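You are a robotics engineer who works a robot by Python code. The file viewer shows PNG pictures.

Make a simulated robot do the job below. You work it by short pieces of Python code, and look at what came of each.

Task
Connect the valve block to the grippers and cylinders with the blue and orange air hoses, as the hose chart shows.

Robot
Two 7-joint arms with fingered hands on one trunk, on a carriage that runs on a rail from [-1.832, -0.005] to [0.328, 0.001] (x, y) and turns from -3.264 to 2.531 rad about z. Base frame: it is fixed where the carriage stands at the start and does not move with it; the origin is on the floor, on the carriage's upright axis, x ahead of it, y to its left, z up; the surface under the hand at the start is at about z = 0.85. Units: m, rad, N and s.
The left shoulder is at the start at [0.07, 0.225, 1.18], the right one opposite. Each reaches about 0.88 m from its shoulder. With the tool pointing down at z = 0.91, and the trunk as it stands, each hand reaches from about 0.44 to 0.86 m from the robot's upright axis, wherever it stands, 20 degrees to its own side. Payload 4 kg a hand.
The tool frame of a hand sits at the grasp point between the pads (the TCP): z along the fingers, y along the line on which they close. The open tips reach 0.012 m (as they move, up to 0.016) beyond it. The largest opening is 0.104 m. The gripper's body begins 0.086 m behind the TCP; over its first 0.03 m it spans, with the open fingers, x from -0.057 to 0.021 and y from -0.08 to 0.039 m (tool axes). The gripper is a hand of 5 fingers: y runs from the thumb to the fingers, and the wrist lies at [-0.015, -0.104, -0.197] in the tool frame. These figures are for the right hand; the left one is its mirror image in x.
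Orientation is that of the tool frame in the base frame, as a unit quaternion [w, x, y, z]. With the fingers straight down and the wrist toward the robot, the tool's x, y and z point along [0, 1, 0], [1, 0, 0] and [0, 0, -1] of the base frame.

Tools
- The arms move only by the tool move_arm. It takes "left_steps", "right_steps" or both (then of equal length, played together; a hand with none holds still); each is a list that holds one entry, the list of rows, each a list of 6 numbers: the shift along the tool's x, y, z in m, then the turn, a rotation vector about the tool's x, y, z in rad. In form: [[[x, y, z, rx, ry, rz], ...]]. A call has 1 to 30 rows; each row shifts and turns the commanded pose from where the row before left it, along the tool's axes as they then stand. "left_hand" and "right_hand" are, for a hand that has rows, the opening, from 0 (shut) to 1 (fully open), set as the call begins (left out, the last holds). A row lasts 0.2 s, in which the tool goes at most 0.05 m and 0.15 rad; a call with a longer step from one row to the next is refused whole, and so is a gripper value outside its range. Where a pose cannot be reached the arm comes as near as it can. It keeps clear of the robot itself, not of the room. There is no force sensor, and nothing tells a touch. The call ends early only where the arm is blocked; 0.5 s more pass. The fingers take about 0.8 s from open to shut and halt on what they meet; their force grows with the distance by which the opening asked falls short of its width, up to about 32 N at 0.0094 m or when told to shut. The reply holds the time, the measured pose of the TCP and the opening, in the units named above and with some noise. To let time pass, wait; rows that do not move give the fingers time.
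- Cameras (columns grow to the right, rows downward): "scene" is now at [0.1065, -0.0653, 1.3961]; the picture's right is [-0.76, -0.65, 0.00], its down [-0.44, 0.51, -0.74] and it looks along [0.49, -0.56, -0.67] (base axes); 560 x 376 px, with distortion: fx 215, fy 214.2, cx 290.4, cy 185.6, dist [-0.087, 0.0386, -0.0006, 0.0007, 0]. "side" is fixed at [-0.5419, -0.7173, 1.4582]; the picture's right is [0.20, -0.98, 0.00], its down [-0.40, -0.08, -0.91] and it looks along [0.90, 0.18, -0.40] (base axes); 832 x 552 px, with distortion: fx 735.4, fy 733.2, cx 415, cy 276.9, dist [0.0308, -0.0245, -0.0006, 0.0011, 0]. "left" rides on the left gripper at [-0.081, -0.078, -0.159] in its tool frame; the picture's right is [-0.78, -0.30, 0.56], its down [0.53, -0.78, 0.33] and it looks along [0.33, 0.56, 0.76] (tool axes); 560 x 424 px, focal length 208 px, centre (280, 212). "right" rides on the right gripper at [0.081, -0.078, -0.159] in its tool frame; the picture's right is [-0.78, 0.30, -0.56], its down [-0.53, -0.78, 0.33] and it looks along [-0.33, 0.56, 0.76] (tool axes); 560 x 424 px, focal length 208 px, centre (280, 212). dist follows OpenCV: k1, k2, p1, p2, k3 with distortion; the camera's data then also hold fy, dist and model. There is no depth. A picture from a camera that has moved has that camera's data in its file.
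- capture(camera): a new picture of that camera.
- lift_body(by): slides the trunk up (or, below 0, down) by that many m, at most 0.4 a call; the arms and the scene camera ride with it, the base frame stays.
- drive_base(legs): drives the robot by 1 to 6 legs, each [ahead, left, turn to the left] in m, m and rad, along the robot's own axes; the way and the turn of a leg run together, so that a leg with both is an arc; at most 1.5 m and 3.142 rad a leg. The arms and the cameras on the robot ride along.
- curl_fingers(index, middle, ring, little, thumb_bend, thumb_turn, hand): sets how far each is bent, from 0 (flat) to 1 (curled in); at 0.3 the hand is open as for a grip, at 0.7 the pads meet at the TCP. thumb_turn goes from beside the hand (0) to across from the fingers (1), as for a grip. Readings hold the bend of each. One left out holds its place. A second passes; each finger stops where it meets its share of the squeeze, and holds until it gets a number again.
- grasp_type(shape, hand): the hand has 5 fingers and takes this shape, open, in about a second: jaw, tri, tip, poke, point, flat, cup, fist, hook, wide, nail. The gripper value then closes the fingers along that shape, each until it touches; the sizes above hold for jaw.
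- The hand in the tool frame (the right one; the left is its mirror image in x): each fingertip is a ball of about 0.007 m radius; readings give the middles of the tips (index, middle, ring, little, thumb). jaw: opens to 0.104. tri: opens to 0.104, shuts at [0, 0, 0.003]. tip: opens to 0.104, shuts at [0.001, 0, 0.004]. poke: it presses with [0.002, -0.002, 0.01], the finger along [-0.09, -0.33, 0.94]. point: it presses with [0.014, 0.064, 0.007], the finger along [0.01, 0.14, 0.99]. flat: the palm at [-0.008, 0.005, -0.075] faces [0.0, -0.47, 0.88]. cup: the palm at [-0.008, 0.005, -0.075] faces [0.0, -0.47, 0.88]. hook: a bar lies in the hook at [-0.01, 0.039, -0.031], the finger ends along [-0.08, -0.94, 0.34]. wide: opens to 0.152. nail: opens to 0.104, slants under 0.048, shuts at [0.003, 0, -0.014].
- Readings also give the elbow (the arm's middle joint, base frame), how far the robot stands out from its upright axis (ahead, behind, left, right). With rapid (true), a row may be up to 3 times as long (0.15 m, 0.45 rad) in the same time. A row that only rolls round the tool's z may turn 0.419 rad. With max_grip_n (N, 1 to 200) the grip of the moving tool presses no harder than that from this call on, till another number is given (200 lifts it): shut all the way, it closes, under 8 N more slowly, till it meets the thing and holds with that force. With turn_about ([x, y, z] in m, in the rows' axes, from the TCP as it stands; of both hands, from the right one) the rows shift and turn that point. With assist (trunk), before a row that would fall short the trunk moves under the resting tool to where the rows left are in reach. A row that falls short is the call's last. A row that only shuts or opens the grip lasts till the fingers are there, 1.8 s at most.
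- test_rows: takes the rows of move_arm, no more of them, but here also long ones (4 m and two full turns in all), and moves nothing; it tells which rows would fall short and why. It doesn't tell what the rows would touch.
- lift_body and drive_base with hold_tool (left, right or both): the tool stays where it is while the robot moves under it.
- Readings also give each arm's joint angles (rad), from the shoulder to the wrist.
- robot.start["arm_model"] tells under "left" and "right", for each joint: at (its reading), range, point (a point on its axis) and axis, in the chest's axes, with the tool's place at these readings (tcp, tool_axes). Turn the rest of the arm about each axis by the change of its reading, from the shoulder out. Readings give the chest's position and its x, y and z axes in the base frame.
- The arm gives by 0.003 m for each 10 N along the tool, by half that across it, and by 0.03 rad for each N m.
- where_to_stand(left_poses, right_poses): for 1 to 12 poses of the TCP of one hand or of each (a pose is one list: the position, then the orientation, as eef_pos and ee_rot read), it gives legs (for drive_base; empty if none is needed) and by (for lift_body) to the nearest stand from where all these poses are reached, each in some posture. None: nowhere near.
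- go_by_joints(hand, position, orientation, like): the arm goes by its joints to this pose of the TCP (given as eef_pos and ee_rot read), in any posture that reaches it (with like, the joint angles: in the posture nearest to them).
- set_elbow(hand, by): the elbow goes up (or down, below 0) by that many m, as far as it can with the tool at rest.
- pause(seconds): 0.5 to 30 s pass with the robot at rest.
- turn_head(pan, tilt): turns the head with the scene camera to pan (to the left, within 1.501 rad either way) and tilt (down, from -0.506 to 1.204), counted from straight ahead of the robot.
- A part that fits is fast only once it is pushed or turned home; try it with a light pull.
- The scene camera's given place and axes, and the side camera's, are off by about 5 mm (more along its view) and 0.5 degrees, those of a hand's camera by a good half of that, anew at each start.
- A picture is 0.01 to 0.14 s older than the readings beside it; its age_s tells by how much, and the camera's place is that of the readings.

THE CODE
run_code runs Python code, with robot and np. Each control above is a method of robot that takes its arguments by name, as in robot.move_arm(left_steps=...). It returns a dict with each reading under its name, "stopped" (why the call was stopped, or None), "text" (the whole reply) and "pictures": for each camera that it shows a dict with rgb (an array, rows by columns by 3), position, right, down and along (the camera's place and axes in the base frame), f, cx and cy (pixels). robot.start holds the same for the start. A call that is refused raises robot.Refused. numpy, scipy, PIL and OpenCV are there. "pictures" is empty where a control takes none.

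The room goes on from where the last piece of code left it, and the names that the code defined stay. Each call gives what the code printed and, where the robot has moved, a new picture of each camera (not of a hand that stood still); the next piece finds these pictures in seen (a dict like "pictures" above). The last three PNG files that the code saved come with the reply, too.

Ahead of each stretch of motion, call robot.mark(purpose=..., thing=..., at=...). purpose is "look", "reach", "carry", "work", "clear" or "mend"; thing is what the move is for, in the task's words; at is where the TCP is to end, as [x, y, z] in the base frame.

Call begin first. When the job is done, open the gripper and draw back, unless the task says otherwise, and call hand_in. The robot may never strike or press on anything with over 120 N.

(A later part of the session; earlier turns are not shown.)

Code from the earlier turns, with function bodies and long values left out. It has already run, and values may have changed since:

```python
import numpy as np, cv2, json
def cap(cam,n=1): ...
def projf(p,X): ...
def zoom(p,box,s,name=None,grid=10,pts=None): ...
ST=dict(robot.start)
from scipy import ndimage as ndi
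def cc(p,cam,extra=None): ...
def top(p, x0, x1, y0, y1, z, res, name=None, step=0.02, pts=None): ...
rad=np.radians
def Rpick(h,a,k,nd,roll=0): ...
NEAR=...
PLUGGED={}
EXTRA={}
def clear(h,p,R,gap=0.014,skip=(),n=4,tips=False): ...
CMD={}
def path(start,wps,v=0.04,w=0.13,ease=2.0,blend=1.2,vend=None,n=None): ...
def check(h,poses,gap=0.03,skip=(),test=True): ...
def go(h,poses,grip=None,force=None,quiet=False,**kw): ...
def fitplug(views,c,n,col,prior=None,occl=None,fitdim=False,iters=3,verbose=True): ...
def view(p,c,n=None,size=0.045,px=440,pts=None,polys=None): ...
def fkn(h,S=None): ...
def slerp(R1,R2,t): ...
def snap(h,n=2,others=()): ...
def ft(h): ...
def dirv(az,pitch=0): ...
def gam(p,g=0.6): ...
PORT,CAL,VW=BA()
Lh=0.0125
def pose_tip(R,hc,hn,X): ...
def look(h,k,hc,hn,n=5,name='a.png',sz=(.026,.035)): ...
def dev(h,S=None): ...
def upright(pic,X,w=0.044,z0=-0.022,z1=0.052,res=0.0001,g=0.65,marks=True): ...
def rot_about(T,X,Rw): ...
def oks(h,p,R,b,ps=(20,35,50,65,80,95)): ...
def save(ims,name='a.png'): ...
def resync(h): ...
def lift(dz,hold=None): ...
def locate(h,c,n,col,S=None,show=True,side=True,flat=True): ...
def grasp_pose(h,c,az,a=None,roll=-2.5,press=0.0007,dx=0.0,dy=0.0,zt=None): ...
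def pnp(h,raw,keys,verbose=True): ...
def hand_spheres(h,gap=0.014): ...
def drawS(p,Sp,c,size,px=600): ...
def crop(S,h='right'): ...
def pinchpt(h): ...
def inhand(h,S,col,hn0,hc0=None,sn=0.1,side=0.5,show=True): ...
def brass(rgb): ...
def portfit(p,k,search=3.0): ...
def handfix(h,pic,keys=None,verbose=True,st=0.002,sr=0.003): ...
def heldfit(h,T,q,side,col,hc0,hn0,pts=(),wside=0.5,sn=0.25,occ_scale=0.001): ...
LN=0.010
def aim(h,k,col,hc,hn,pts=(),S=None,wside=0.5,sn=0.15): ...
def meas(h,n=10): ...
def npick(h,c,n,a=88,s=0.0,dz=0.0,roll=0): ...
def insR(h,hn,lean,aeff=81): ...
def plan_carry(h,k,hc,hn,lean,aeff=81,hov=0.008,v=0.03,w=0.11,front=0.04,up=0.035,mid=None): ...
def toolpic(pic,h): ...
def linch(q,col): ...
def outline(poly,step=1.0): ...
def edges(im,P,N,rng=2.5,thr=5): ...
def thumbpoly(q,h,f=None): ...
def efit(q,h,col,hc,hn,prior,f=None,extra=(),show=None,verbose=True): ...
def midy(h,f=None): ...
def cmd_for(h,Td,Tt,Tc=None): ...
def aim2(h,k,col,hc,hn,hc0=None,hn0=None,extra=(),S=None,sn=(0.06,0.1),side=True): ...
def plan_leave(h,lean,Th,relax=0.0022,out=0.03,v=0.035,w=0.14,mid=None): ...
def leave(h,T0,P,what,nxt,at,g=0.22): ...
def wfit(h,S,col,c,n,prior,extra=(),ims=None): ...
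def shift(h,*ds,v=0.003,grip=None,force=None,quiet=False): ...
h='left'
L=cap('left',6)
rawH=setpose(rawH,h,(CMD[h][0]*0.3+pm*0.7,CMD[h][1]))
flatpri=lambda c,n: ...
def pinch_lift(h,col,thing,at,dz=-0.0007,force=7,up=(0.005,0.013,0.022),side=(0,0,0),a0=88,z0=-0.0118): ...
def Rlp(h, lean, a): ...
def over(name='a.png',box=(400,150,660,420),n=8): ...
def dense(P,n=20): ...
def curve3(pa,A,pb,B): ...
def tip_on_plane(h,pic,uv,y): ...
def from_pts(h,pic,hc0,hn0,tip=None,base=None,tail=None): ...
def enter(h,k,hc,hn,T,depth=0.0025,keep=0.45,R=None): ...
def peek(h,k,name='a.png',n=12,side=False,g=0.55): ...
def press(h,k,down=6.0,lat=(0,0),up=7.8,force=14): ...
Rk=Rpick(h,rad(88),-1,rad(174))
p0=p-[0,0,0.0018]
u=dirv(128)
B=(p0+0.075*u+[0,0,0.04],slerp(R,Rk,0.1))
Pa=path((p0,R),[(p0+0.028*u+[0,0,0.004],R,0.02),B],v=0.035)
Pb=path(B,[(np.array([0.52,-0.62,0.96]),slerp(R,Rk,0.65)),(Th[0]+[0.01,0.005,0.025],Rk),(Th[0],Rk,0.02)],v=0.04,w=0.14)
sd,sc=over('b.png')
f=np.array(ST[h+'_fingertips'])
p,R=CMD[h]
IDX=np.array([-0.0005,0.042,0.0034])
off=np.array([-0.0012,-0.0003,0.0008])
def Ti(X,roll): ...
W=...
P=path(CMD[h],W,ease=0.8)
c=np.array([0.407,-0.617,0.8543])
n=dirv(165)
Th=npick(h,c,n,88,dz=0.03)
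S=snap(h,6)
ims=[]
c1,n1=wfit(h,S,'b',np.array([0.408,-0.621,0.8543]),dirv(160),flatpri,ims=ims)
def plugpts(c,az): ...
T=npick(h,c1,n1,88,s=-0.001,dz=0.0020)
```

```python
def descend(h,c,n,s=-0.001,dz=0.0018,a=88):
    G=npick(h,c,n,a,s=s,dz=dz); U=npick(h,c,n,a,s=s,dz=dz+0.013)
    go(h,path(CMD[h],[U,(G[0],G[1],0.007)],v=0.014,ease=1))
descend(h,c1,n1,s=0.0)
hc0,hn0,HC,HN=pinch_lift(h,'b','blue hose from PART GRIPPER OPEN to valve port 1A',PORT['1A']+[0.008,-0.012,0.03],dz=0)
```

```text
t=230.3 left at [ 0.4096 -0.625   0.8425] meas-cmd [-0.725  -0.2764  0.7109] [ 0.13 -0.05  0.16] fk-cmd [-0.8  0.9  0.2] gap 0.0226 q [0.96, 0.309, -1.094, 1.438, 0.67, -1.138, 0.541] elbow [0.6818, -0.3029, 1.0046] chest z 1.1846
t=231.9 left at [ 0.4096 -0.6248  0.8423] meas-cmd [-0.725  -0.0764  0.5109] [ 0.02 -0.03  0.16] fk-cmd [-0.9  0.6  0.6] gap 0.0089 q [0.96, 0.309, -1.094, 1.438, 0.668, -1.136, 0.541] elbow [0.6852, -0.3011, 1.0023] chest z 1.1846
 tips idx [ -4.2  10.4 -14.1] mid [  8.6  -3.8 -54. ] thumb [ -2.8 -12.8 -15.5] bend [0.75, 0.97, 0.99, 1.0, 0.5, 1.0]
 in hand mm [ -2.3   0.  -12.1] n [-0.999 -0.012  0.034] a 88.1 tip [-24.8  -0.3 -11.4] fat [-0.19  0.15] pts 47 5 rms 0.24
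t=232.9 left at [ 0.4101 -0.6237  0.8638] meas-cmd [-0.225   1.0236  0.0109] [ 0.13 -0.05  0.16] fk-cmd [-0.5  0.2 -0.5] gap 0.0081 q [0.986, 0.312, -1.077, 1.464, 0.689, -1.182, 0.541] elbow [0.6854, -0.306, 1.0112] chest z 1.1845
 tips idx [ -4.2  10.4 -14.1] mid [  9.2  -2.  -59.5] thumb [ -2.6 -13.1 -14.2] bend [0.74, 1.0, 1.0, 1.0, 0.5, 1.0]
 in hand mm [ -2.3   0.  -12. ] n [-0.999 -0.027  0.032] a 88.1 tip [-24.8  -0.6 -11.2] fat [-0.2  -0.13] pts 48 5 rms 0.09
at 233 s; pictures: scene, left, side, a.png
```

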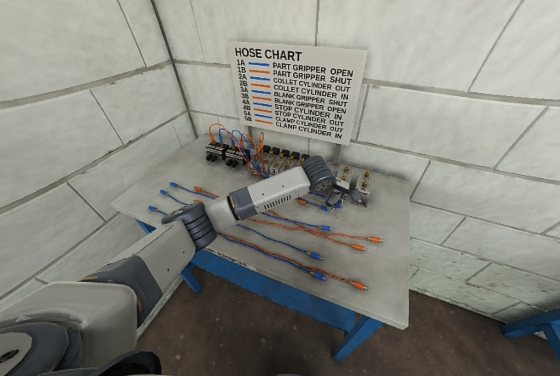

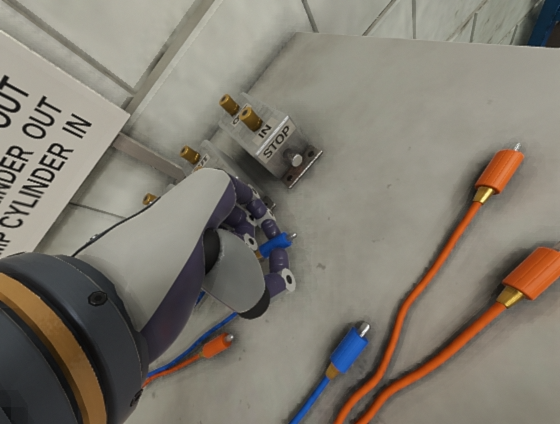

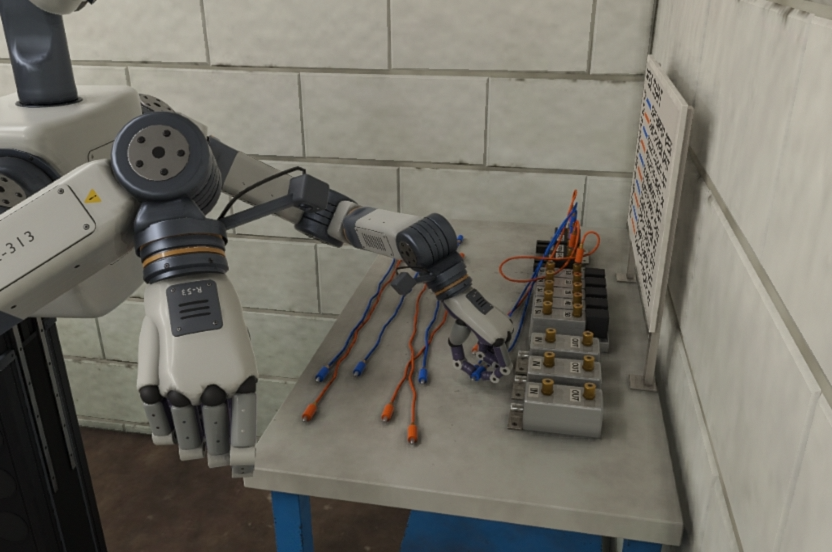

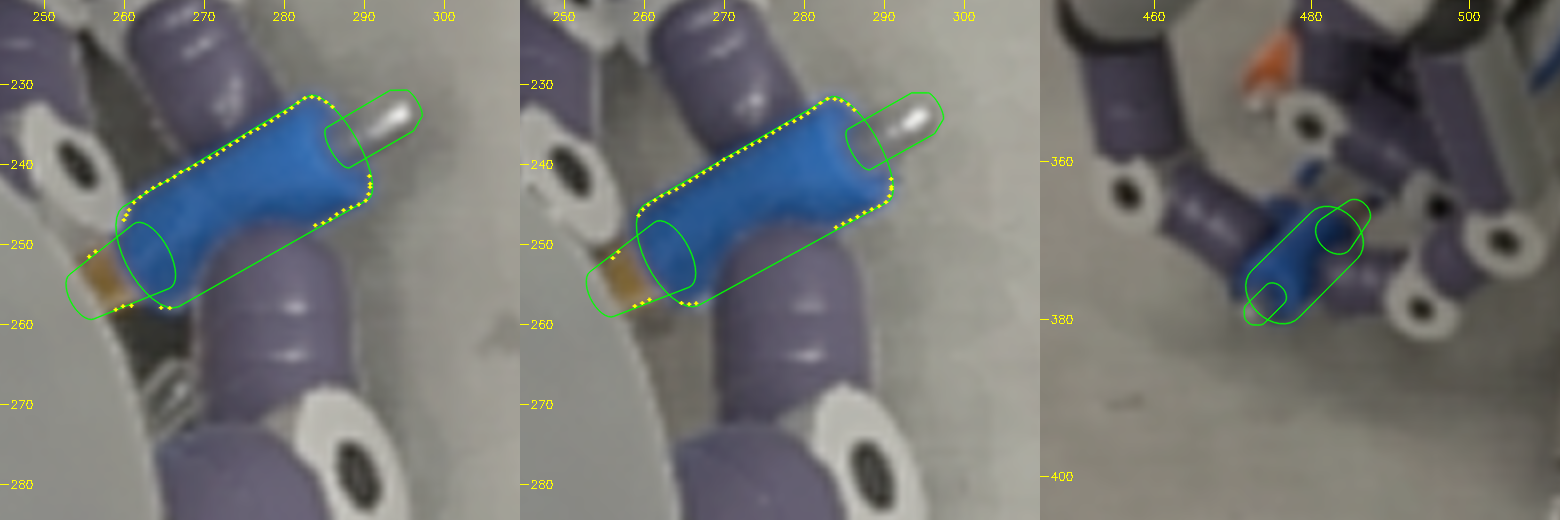

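```python
EXTRA.clear()
HC=HC+np.array([-0.0004,-0.0005,-0.0008])
def valve_carry(h,k,hc,hn,lean,via,aeff=82,hov=0.008,v=0.04):
    R1=insR(h,hn,lean,aeff); T1=pose_tip(R1,hc,hn,PORT[k]+[0,0,hov]); u=dirv(lean)
    W=list(via)+[(T1[0]+u*0.026+[0,0,0.032],R1,0.025),(T1[0]+u*0.005+[0,0,0.008],R1,0.015),(T1[0],R1,0.008)]
    print('seat',clear(h,*pose_tip(R1,hc,hn,PORT[k]-[0,0,0.006]),0.022,skip=(k,)))
    P=path(CMD[h],W,v=v,w=0.11); check(h,P,0.009); return P
P=valve_carry(h,'1A',HC,HN,126,[(np.array([0.45,-0.58,0.94]),Rlp(h,170,8)),(np.array([0.61,-0.52,0.99]),Rlp(h,175,30)),(np.array([0.79,-0.54,1.02]),Rlp(h,155,58)),(np.array([0.78,-0.64,1.015]),Rlp(h,135,76))],aeff=81)
```

```text
seat [(0.0076, '2A', 'index'), (0.0086, 'table', 'cam'), (0.0238, '3A', 'index'), (0.0244, '1B', 'index')]
26 rows; clearance [((0.0215, '2A', 'index'), 25), ((0.0231, '2A', 'index'), 24), ((0.0279, 'C2rod', 'mid'), 0)]
every row is in reach
left fingertips at the last pose, as now bent (base frame): [[0.749, -0.722, 0.95], [0.734, -0.68, 0.969], [0.734, -0.675, 0.986], [0.733, -0.672, 0.999], [0.767, -0.708, 0.951]]
at 233 s; pictures: scene, side
```

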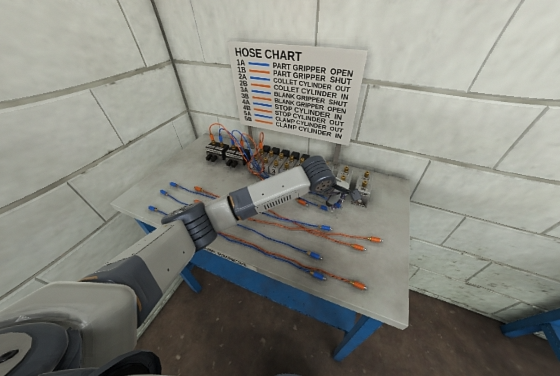

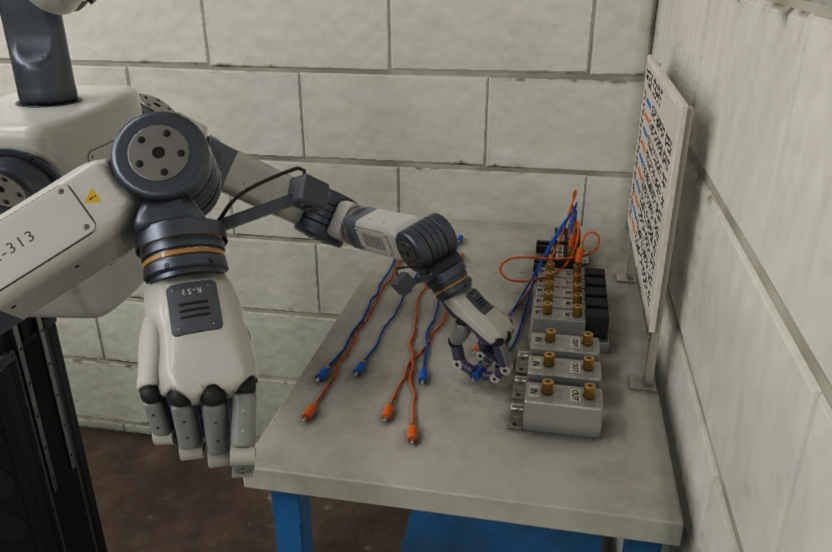

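```python
go(h,P,grip=0,force=8); ft(h)
def hoverlook(h,k,col,hc,hn):
    S=snap(h,16); T,q2=handfix(h,S[h]); S['T']=T; S['q']=q2; q=toolpic(S[h],h); ims=[]
    x0=245 if h=='right' else 243; box=(x0,213,x0+72,275)
    z=zoom(gam(q,.55),box,10,grid=5,pts=projf(q,[hc+hn*(Lh+LN),hc+hn*Lh,hc-hn*(Lh+0.01)]))
    try: S['fit']=efit(q,h,col,hc,hn,lambda c,n:[(c[1]-hc[1])/0.0004,(n[1]-hn[1])/0.02,(c[2]-hc[2])/0.002,(n[2]-hn[2])/0.12]); print(' fit tip px',projf(q,S['fit'][0]+S['fit'][1]*(Lh+LN))[0].round(1))
    except Exception as e: print(e)
    save([z,upright(q2,PORT[k],w=0.044,z0=-0.010,z1=0.052,g=0.55)]); return S
S=hoverlook(h,'1A','b',HC,HN); sd,sc=over('b.png')
```

```text
t=239.1 left at [ 0.766  -0.7276  0.9511] meas-cmd [-0.6827  0.7149  0.7475] [ 0.2  -0.06  0.08] fk-cmd [-1.5 -0.6  1.6] gap 0.0068 q [0.932, 0.831, -1.124, 1.367, -0.438, -0.312, 0.195] elbow [0.8226, -0.2048, 1.0468] chest z 1.1826
 tips idx [ -3.6   9.5 -14.2] mid [  9.2  -2.  -59.5] thumb [ -3.  -12.1 -14.8] bend [0.75, 1.0, 1.0, 1.0, 0.5, 1.0]
handfix [-1.2  0.9  0.6] [-0.12 -0.21  0.07] [('2A', [0.5, -0.1]), ('3A', [-0.5, -0.1]), ('4A', [0.7, -0.5]), ('1B', [-1.6, 0.9]), ('3B', [-0.2, 0.3]), ('4B', [-0.8, 0.0]), ('5B', [0.5, 0.0])]
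 in hand mm [  1.6  -0.6 -11.5] n [-0.986 -0.027 -0.163] a 99.4 tip [-20.5  -1.2 -15.2] fat [-0.02  0.24] pts 26 3 rms 0.38
 fit tip px [290.6 234.5]
at 239 s; pictures: scene, left, side, a.png, b.png
```

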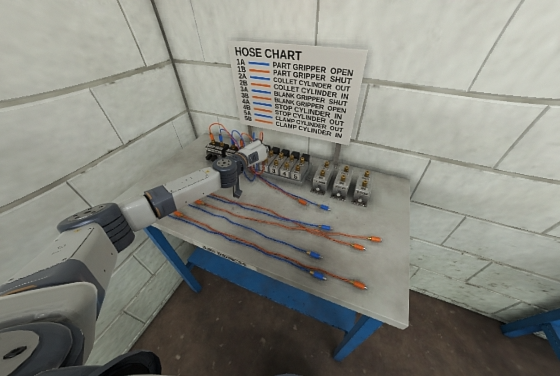

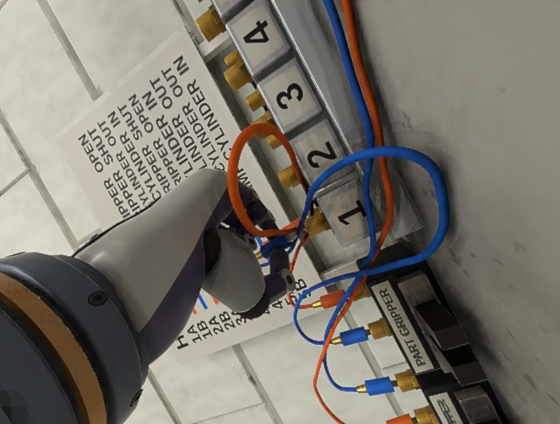

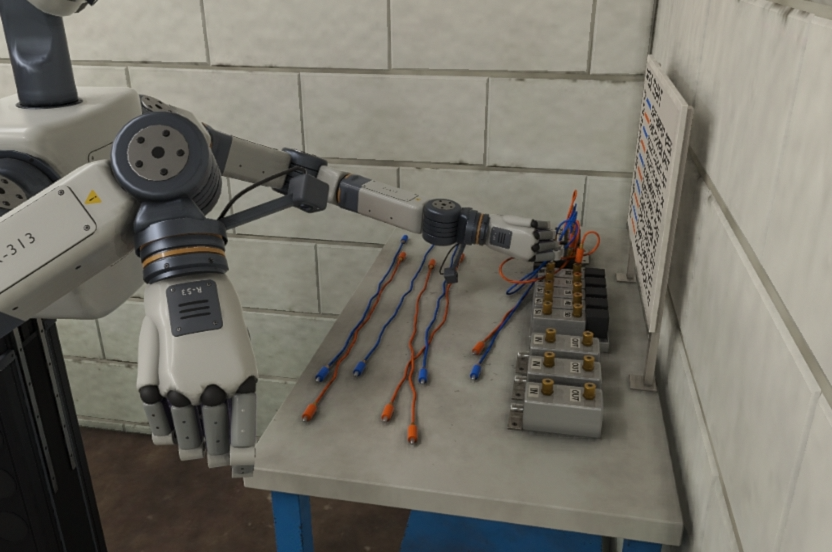

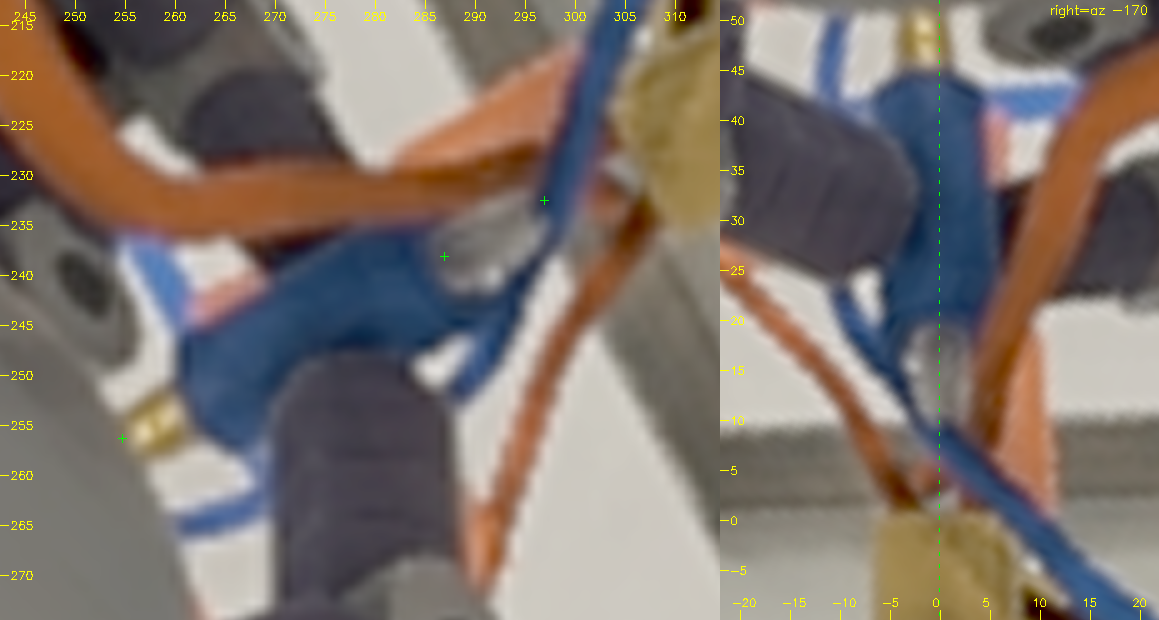

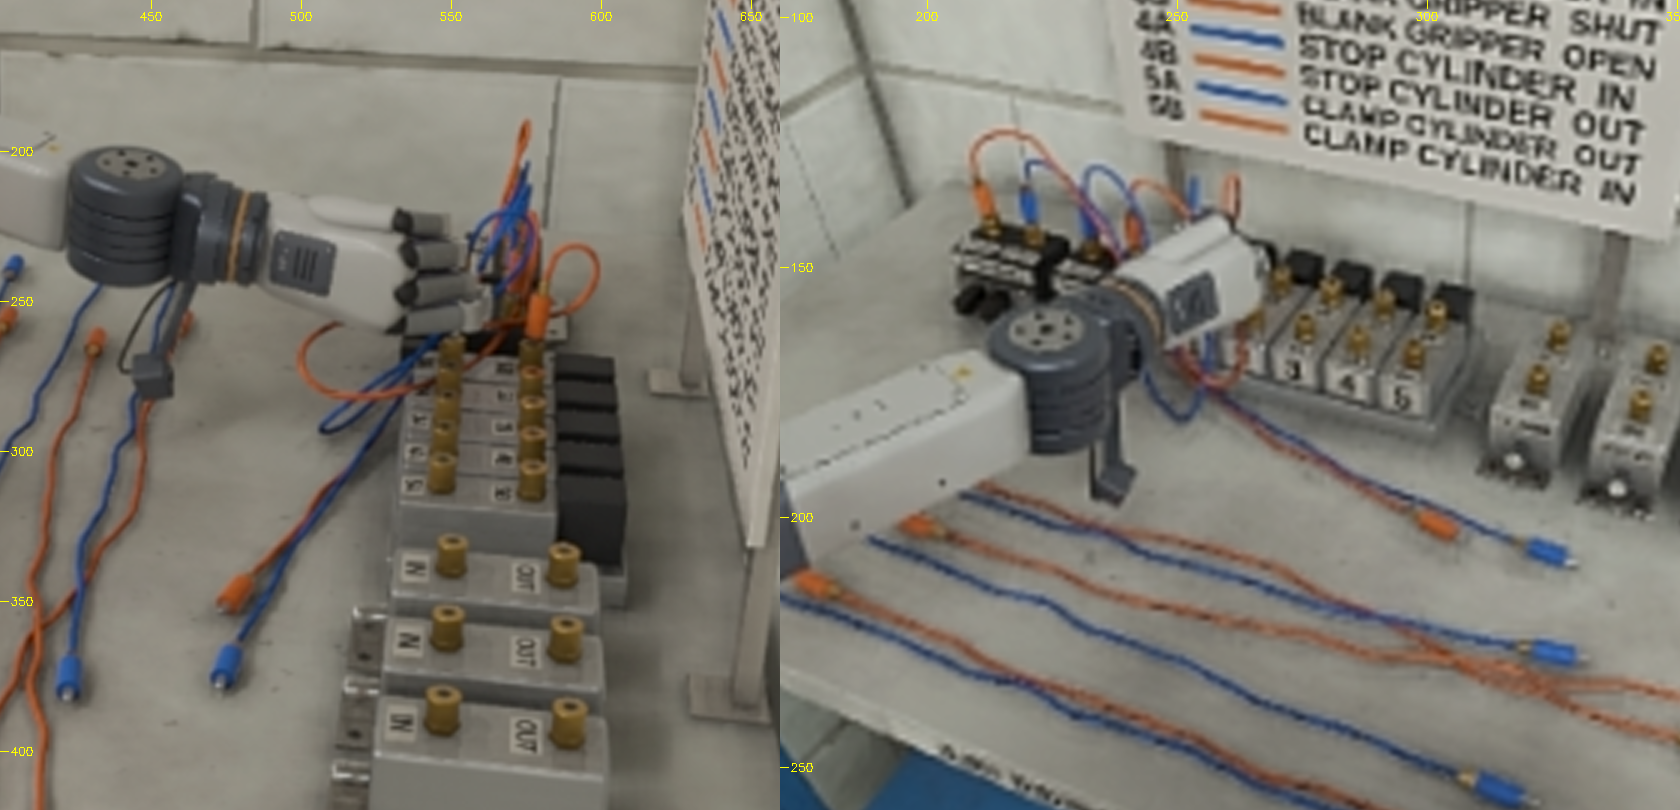

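```python
sd=cc(cap('side',30),'side',VW['side']); q2=S['q']
save([zoom(gam(sd,.6),(515,215,600,300),10,grid=10,pts=projf(sd,np.array([PORT['1A'],PORT['1B'],PORT['2A']]))),zoom(gam(q2,.6),(220,110,390,300),4,grid=20)])
```

```text
at 239 s; pictures: a.png
```

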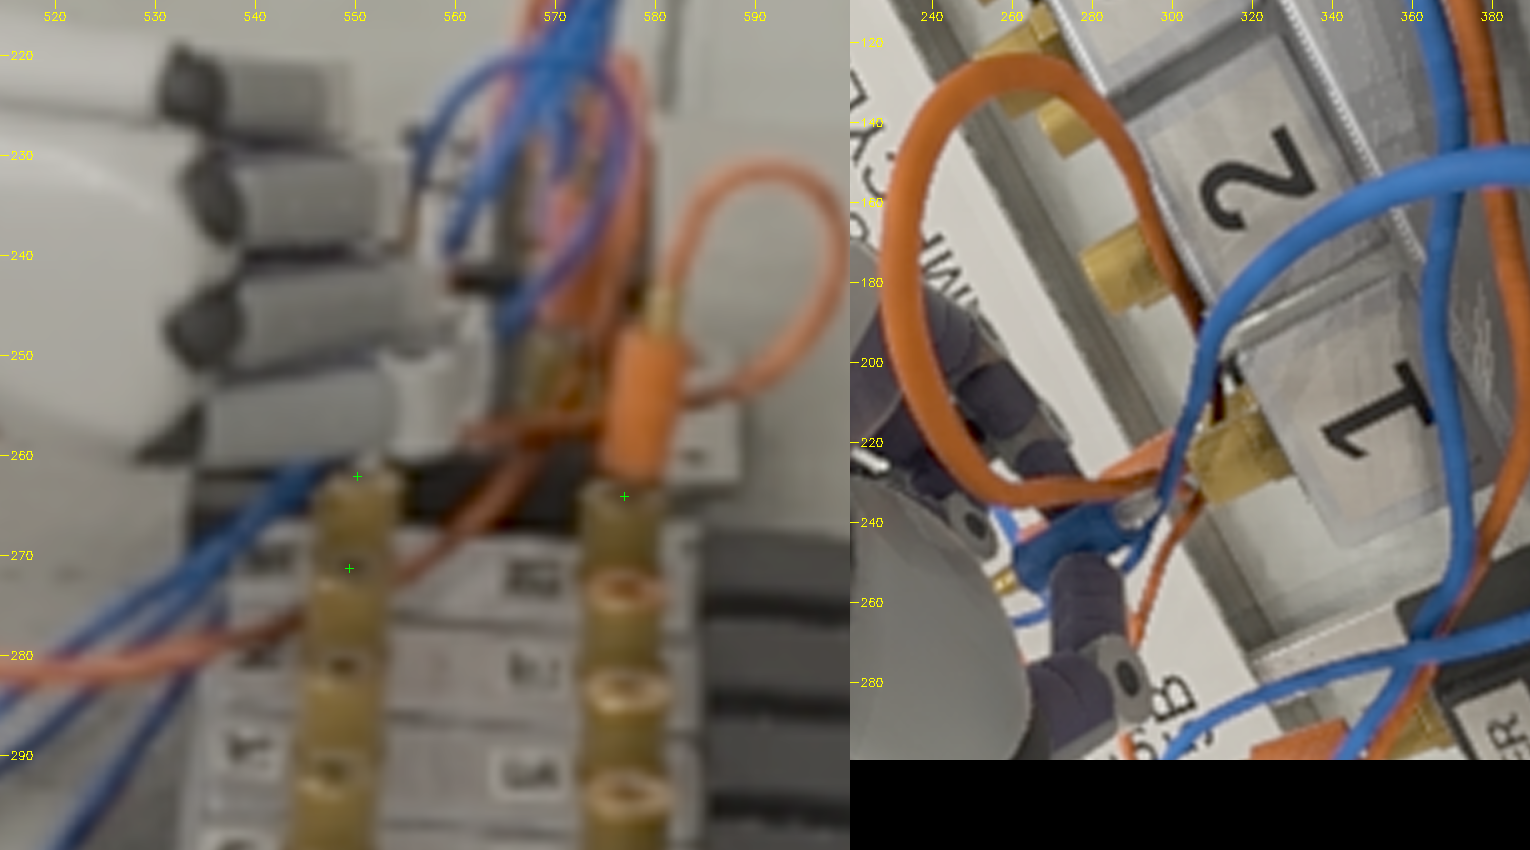

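```python
print(PORT['1A'])
curve3(sd,[(572,240),(565,246),(560,250),(555,254),(550,258),(545,262),(537,268),(528,274),(515,285)],q2,[(272,262),(282,257),(289,251),(297,236),(301,224),(305,212),(312,188),(335,163),(365,152),(400,153),(425,165)])
print('orange')
curve3(sd,[(572,257),(566,257.5),(561,258),(550,258),(535,258),(517,259)],q2,[(308,226),(298,229),(280,232),(262,233),(248,224),(237,205),(232,180)])
```

```text
[ 0.7577 -0.7153  0.9194]
(572, 240) [(np.float64(0.0), 14, [0.778, -0.752, 0.959])]
(565, 246) [(np.float64(0.5), 22, [0.773, -0.74, 0.948])]
(560, 250) [(np.float64(0.0), 27, [0.769, -0.731, 0.941])]
(555, 254) [(np.float64(0.2), 33, [0.763, -0.723, 0.934])]
(550, 258) [(np.float64(0.3), 40, [0.758, -0.714, 0.928])]
(545, 262) [(np.float64(0.3), 49, [0.751, -0.706, 0.921])]
(537, 268) [(np.float64(0.0), 63, [0.743, -0.692, 0.912])]
(528, 274) [(np.float64(0.1), 81, [0.733, -0.676, 0.902])]
(515, 285) [(np.float64(0.2), 127, [0.724, -0.654, 0.882])]
orange
(572, 257) [(np.float64(0.2), 11, [0.761, -0.754, 0.932])]
(566, 257.5) [(np.float64(0.1), 12, [0.759, -0.743, 0.93])]
(561, 258) [(np.float64(0.1), 13, [0.757, -0.734, 0.929])]
(550, 258) [(np.float64(0.0), 19, [0.753, -0.714, 0.929])]
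(535, 258) [(np.float64(0.1), 31, [0.747, -0.687, 0.93]), (np.float64(0.0), 129, [0.704, -0.688, 0.948])]
(517, 259) [(np.float64(0.0), 46, [0.741, -0.654, 0.928]), (np.float64(0.0), 110, [0.717, -0.655, 0.938])]
at 239 s; pictures: none, as the robot has not moved
```

```python
R1=insR(h,HN,158,81); T1=pose_tip(R1,HC,HN,PORT['1A']+[0.001,-0.0005,0.009]); Rm=insR(h,HN,148,81); Tm=pose_tip(Rm,HC,HN,PORT['1A']+[0.014,0.0,0.028])
print(clear(h,*pose_tip(R1,HC,HN,PORT['1A']-[0,0,0.006]),0.022,skip=('1A',)))
P=path(CMD[h],[Tm,(T1[0],R1,0.008)],v=0.012,w=0.1,ease=1.5); check(h,P,0.009); go(h,P)
S=hoverlook(h,'1A','b',HC,HN)
sd=cc(cap('side',20),'side',VW['side'])
save([zoom(gam(sd,.6),(495,215,600,305),8,grid=10,pts=projf(sd,np.array([PORT['1A'],PORT['1B'],PORT['2A']]))),zoom(gam(S['q'],.6),(220,110,400,300),4,grid=20)],'b.png')
```

```text
[(0.0086, 'table', 'cam'), (0.0098, '3A', 'index'), (0.0101, '2A', 'index'), (0.0104, '2B', 'index')]
9 rows; clearance [((0.0137, '1B', 'index'), 7), ((0.0138, '1B', 'index'), 8), ((0.0139, '1B', 'index'), 6)]
every row is in reach
left fingertips at the last pose, as now bent (base frame): [[0.755, -0.725, 0.951], [0.72, -0.698, 0.97], [0.717, -0.693, 0.987], [0.715, -0.691, 0.999], [0.763, -0.704, 0.951]]
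t=241.2 left at [ 0.7725 -0.7216  0.9518] meas-cmd [-0.7142  0.4743  0.4475] [ 0.23 -0.17 -0.24] fk-cmd [-1.1  0.8  2. ] gap 0.0068 q [0.974, 0.585, -1.141, 1.286, -0.401, -1.012, 0.126] elbow [0.7638, -0.2606, 1.029] chest z 1.1869
handfix [-2.2  1.5  0.3] [-0.06 -0.21 -0.01] [('G2b', [-0.9, 0.3]), ('1A', [-0.5, 0.6]), ('2A', [1.0, -0.4]), ('3A', [0.6, -0.3]), ('1B', [0.2, -0.2]), ('2B', [0.1, 0.1]), ('3B', [-0.0, -0.2]), ('4B', [-0.5, 0.1])]
 in hand mm [ -2.1  -0.4 -11.3] n [-0.999 -0.028 -0.037] a 92.1 tip [-24.5  -1.1 -12.2] fat [-0.38 -0.54] pts 44 2 rms 0.19
 fit tip px [296.3 232.9]
at 241 s; pictures: scene, left, side, a.png, b.png
```

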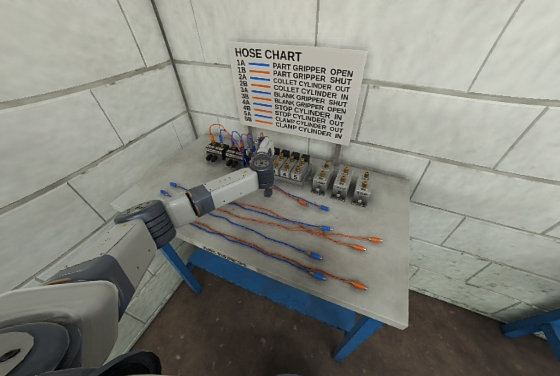

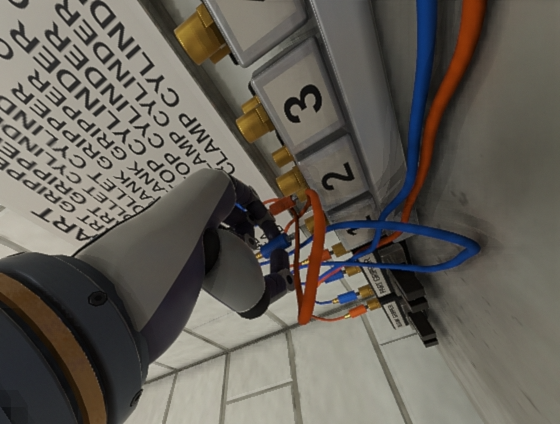

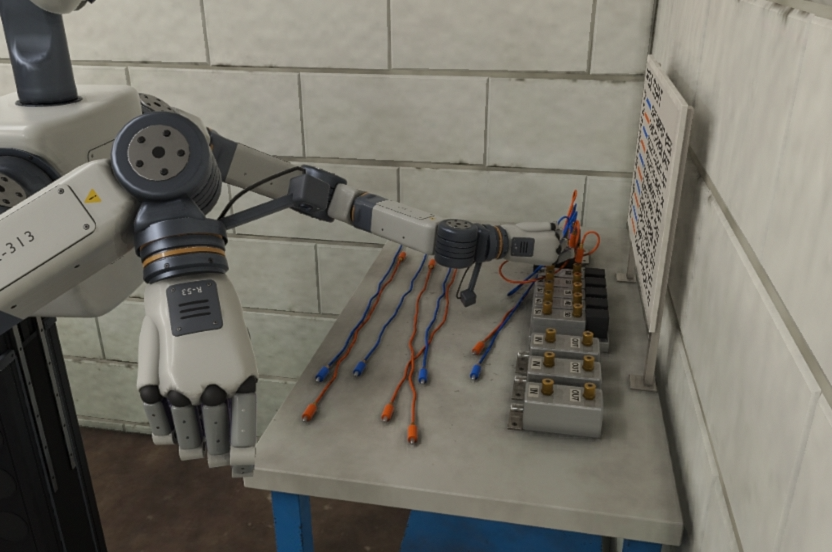

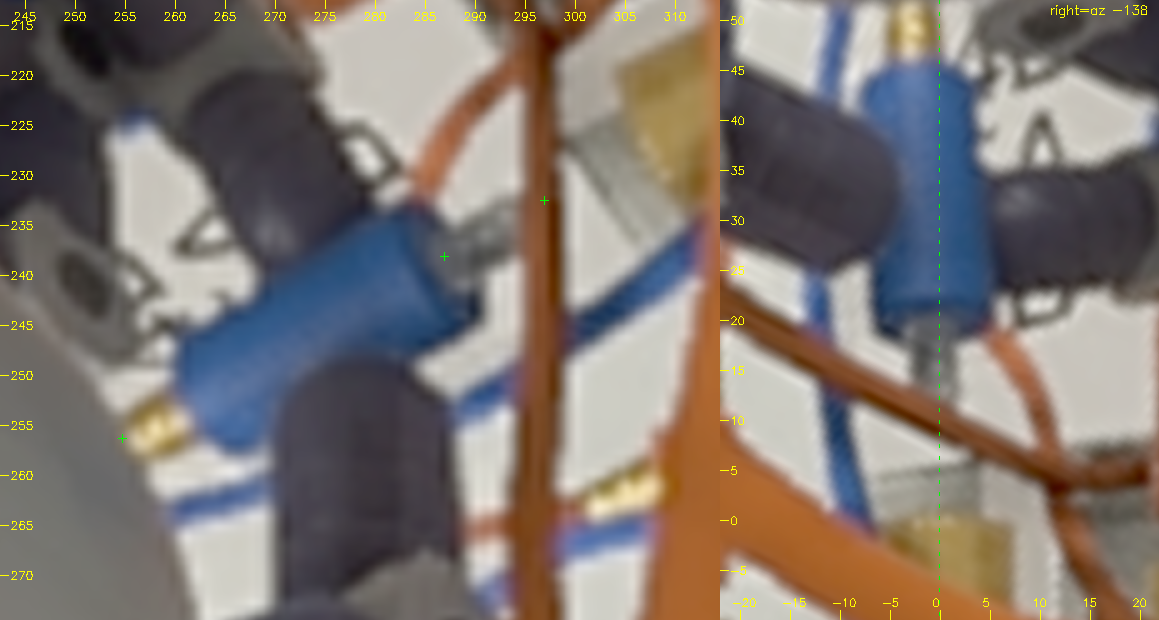

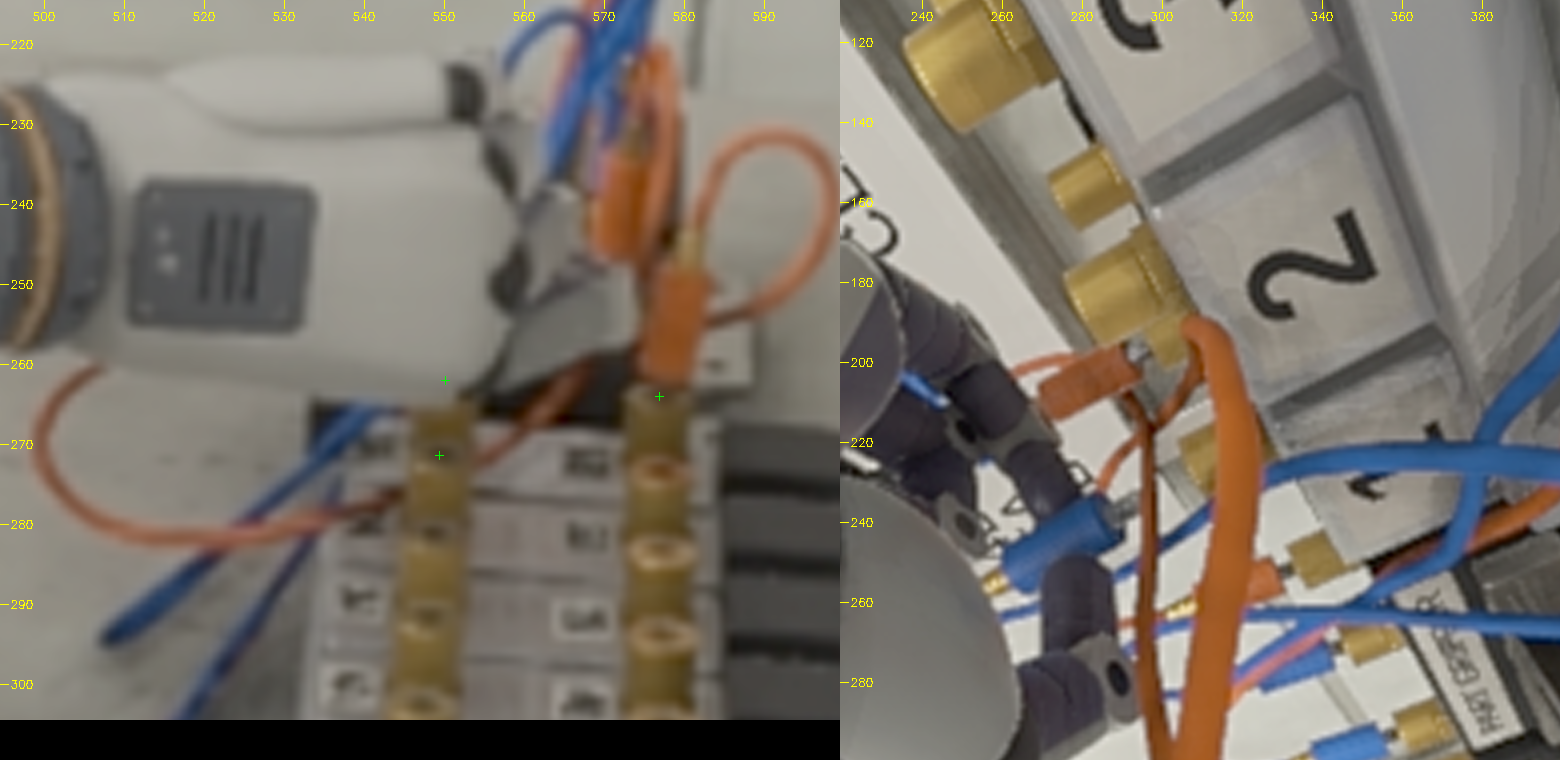

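```python
q2=S['q']
old=np.array([[0.761,-0.754,0.932],[0.757,-0.734,0.929],[0.753,-0.714,0.929],[0.747,-0.687,0.93],[0.741,-0.654,0.928]])
print(projf(q2,old).round(1))
curve3(sd,[(507,261),(501,266),(500,272),(505,279),(515,282),(530,281),(540,278)],q2,[(296,240),(296,265),(298,290),(301,315),(305,322),(309,300),(314,265),(319,230),(317,205),(309,190)])
# widths of the strand across the picture
im=linch(q2,'o')
for v in (215,222,228,233,240,250,260,275,290):
    u=np.arange(288,306,0.1); pr=ndi.map_coordinates(q2['rgb'][...,2].astype(float),[np.full_like(u,v),u],order=3); g=np.gradient(pr); a,b=g.argmin(),g.argmax(); print(v,round((u[a]+u[b])/2,1),round(u[b]-u[a],1))
for v in (215,225,240,260,280):
    u=np.arange(303,332,0.1); pr=ndi.map_coordinates(q2['rgb'][...,2].astype(float),[np.full_like(u,v),u],order=3); g=np.gradient(pr); a,b=g.argmin(),g.argmax(); print('near',v,round((u[a]+u[b])/2,1),round(u[b]-u[a],1))
print('depth of tip',(PORT['1A']+[0,0,0.009]-q2['position'])@q2['along'])
```

```text
[[289.4 210. ]
 [293.2 218.4]
 [294.6 230.3]
 [295.4 251.2]
 [303.2 288.4]]
(507, 261) [(np.float64(0.2), 64, [0.728, -0.637, 0.927]), (np.float64(0.1), 88, [0.733, -0.636, 0.925])]
(501, 266) [(np.float64(0.1), 68, [0.715, -0.627, 0.922]), (np.float64(0.0), 85, [0.718, -0.627, 0.921])]
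(500, 272) [(np.float64(0.1), 46, [0.701, -0.627, 0.916]), (np.float64(0.0), 99, [0.705, -0.626, 0.914])]
(505, 279) [(np.float64(0.0), 147, [0.697, -0.637, 0.905])]
(515, 282) [(np.float64(0.0), 180, [0.698, -0.655, 0.9])]
(530, 281) []
(540, 278) [(np.float64(0.0), 194, [0.72, -0.699, 0.902])]
215 296.4 11.9
222 293.9 -1.6
228 291.6 -6.1
233 301.0 -3.3
240 297.0 4.6
250 295.1 8.5
260 295.9 5.1
275 302.6 -6.6
290 303.0 -1.7
near 215 318.8 13.2
near 225 314.9 22.7
near 240 318.5 11.6
near 260 305.1 3.5
near 280 311.6 11.9
depth of tip 0.17107036034577264
at 241 s; pictures: none, as the robot has not moved
```

```python
hc2,hn2=S['fit']
robot.mark(purpose='work',thing='blue hose plug into valve port 1A',at=[0.772,-0.722,0.935])
enter(h,'1A',hc2,hn2,S['T'],depth=0.0025,keep=0.9); ft(h)
S=peek(h,'1A')
```

```text
tip-port [-1.2  1.1  9.9] tilt 10.9 az 157.0
t=242.8 left at [ 0.7721 -0.7238  0.9408] meas-cmd [-1.9084 -0.8155  2.6217] [ 0.2  -0.41 -0.06] fk-cmd [-0.4  0.8  3.3] gap 0.0068 q [0.96, 0.574, -1.143, 1.255, -0.429, -0.993, 0.154] elbow [0.7574, -0.2626, 1.0246] chest z 1.1869
 tips idx [ -3.6   9.5 -14.2] mid [  9.2  -2.  -59.5] thumb [ -2.2 -13.1 -14.6] bend [0.75, 1.0, 1.0, 1.0, 0.5, 1.0]
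 handfix [-1.7  0.9  1.4]
at 243 s; pictures: scene, left, side, a.png
```

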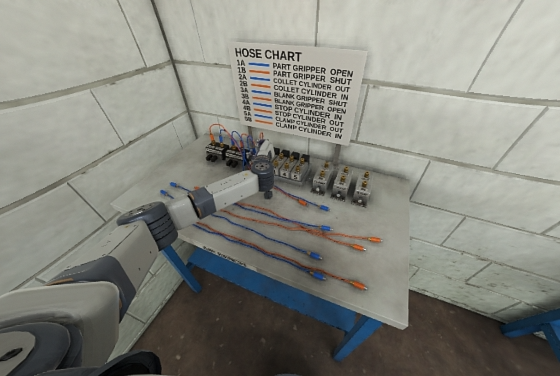

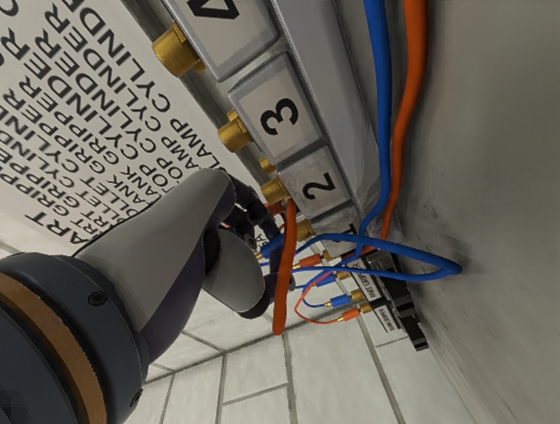

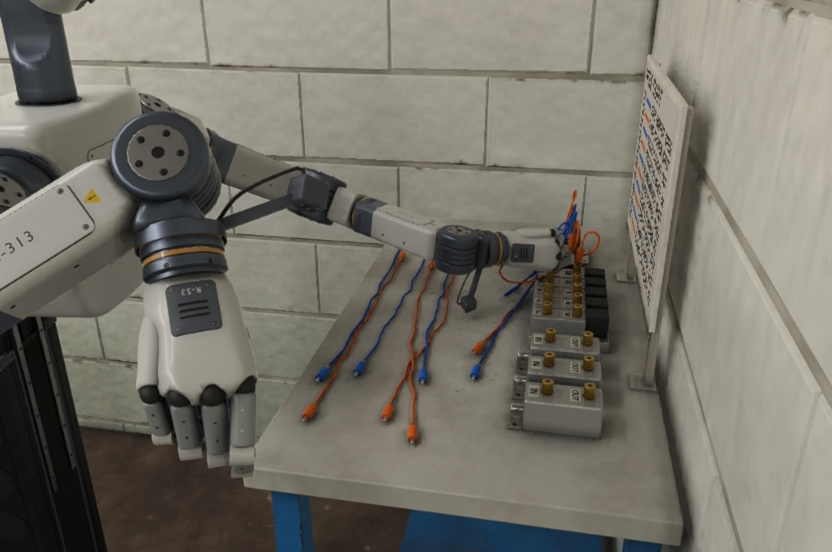

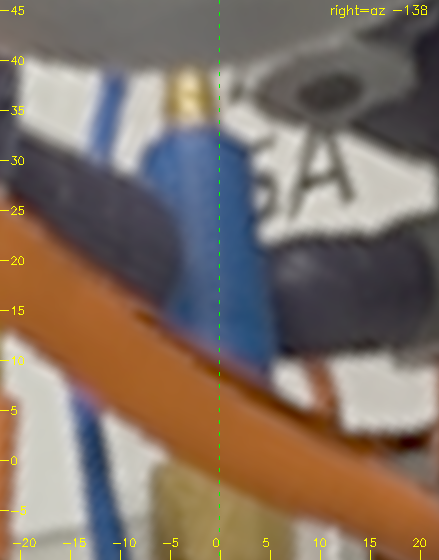

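```python
shift(h,(-2.2,0.9,-1.0),(-3.0,1.1,-6.3),v=0.002,grip=0,force=14)
A=peek(h,'1A')
shift(h,(0,0,7.8),v=0.004); ft(h)
S=peek(h,'1A'); save([A['ims'][0],S['ims'][0],upright(S['q'],PORT['1B'],w=0.044,z0=-0.010,z1=0.046,g=.55)])
```

```text
t=244.3 left at [ 0.7697 -0.7208  0.9379] meas-cmd [-1.3084  1.0845  6.0217] [-0.2  -0.33 -0.11] fk-cmd [-0.5  1.3  4. ] gap 0.0061 q [0.951, 0.565, -1.143, 1.251, -0.449, -0.998, 0.169] elbow [0.7587, -0.2646, 1.0211] chest z 1.1848
 handfix [0. 0. 0.]
t=245.1 left at [ 0.769  -0.7214  0.9372] meas-cmd [-2.0084  0.4845 -2.4783] [ 0.2  -0.41 -0.06] fk-cmd [-1.2  0.9 -0.6] gap 0.0062 q [0.953, 0.571, -1.14, 1.264, -0.436, -1.004, 0.154] elbow [0.7598, -0.2609, 1.0187] chest z 1.1862
 tips idx [ -3.6   9.5 -14.2] mid [  9.2  -2.  -59.5] thumb [ -2.8 -12.7 -15. ] bend [0.75, 1.0, 1.0, 1.0, 0.5, 1.0]
 handfix [-1.1 -0.5 -1.1]
at 245 s; pictures: scene, side, a.png
```

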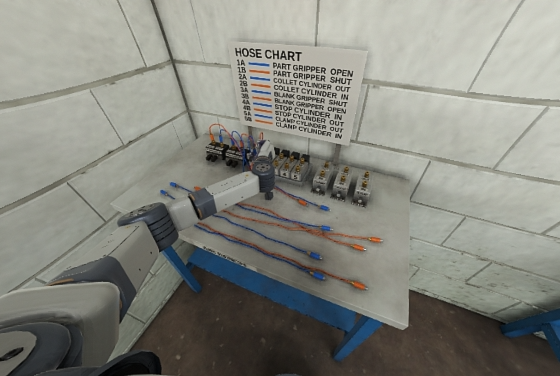

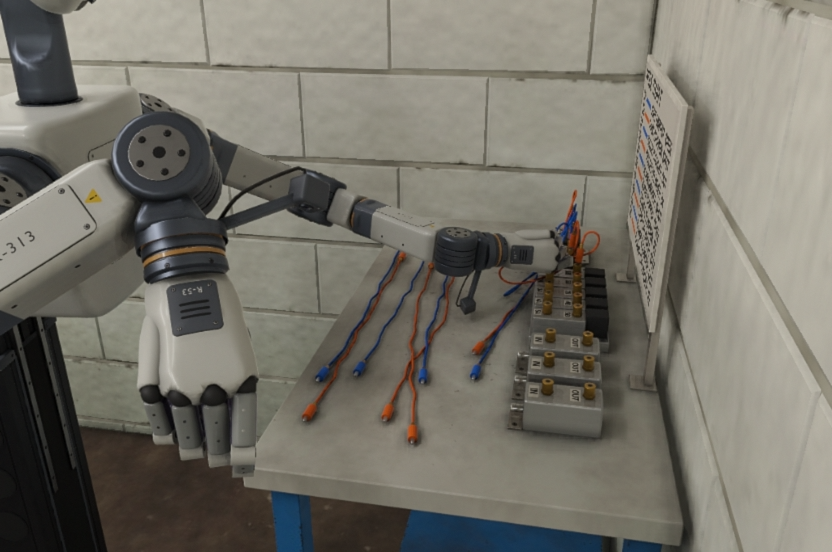

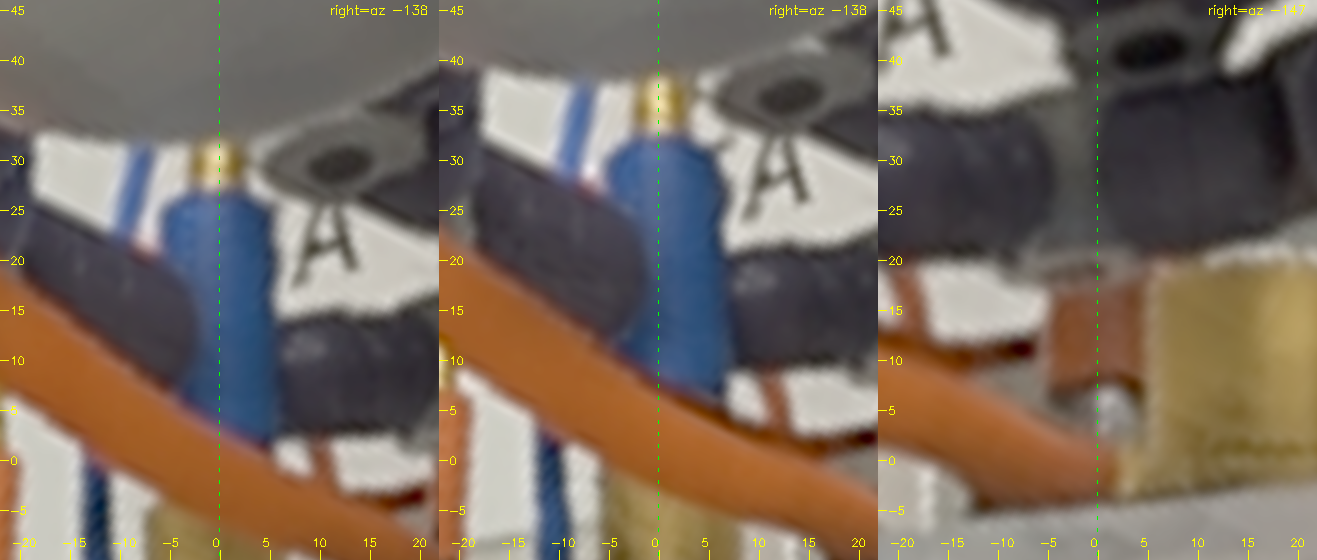

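```python
PLUGGED['1A']='b'
sd=cc(cap('side',30),'side',VW['side'])
save([zoom(gam(sd,.8),(380,280,480,450),6,grid=20),zoom(gam(cc(rawH,h),.8),(230,330,400,424),7,grid=20)])
save([top(gam(cc(L,h),.8),0.24,0.95,-0.60,-0.36,0.851,0.0005)],'b.png')
```

```text
at 245 s; pictures: a.png, b.png
```

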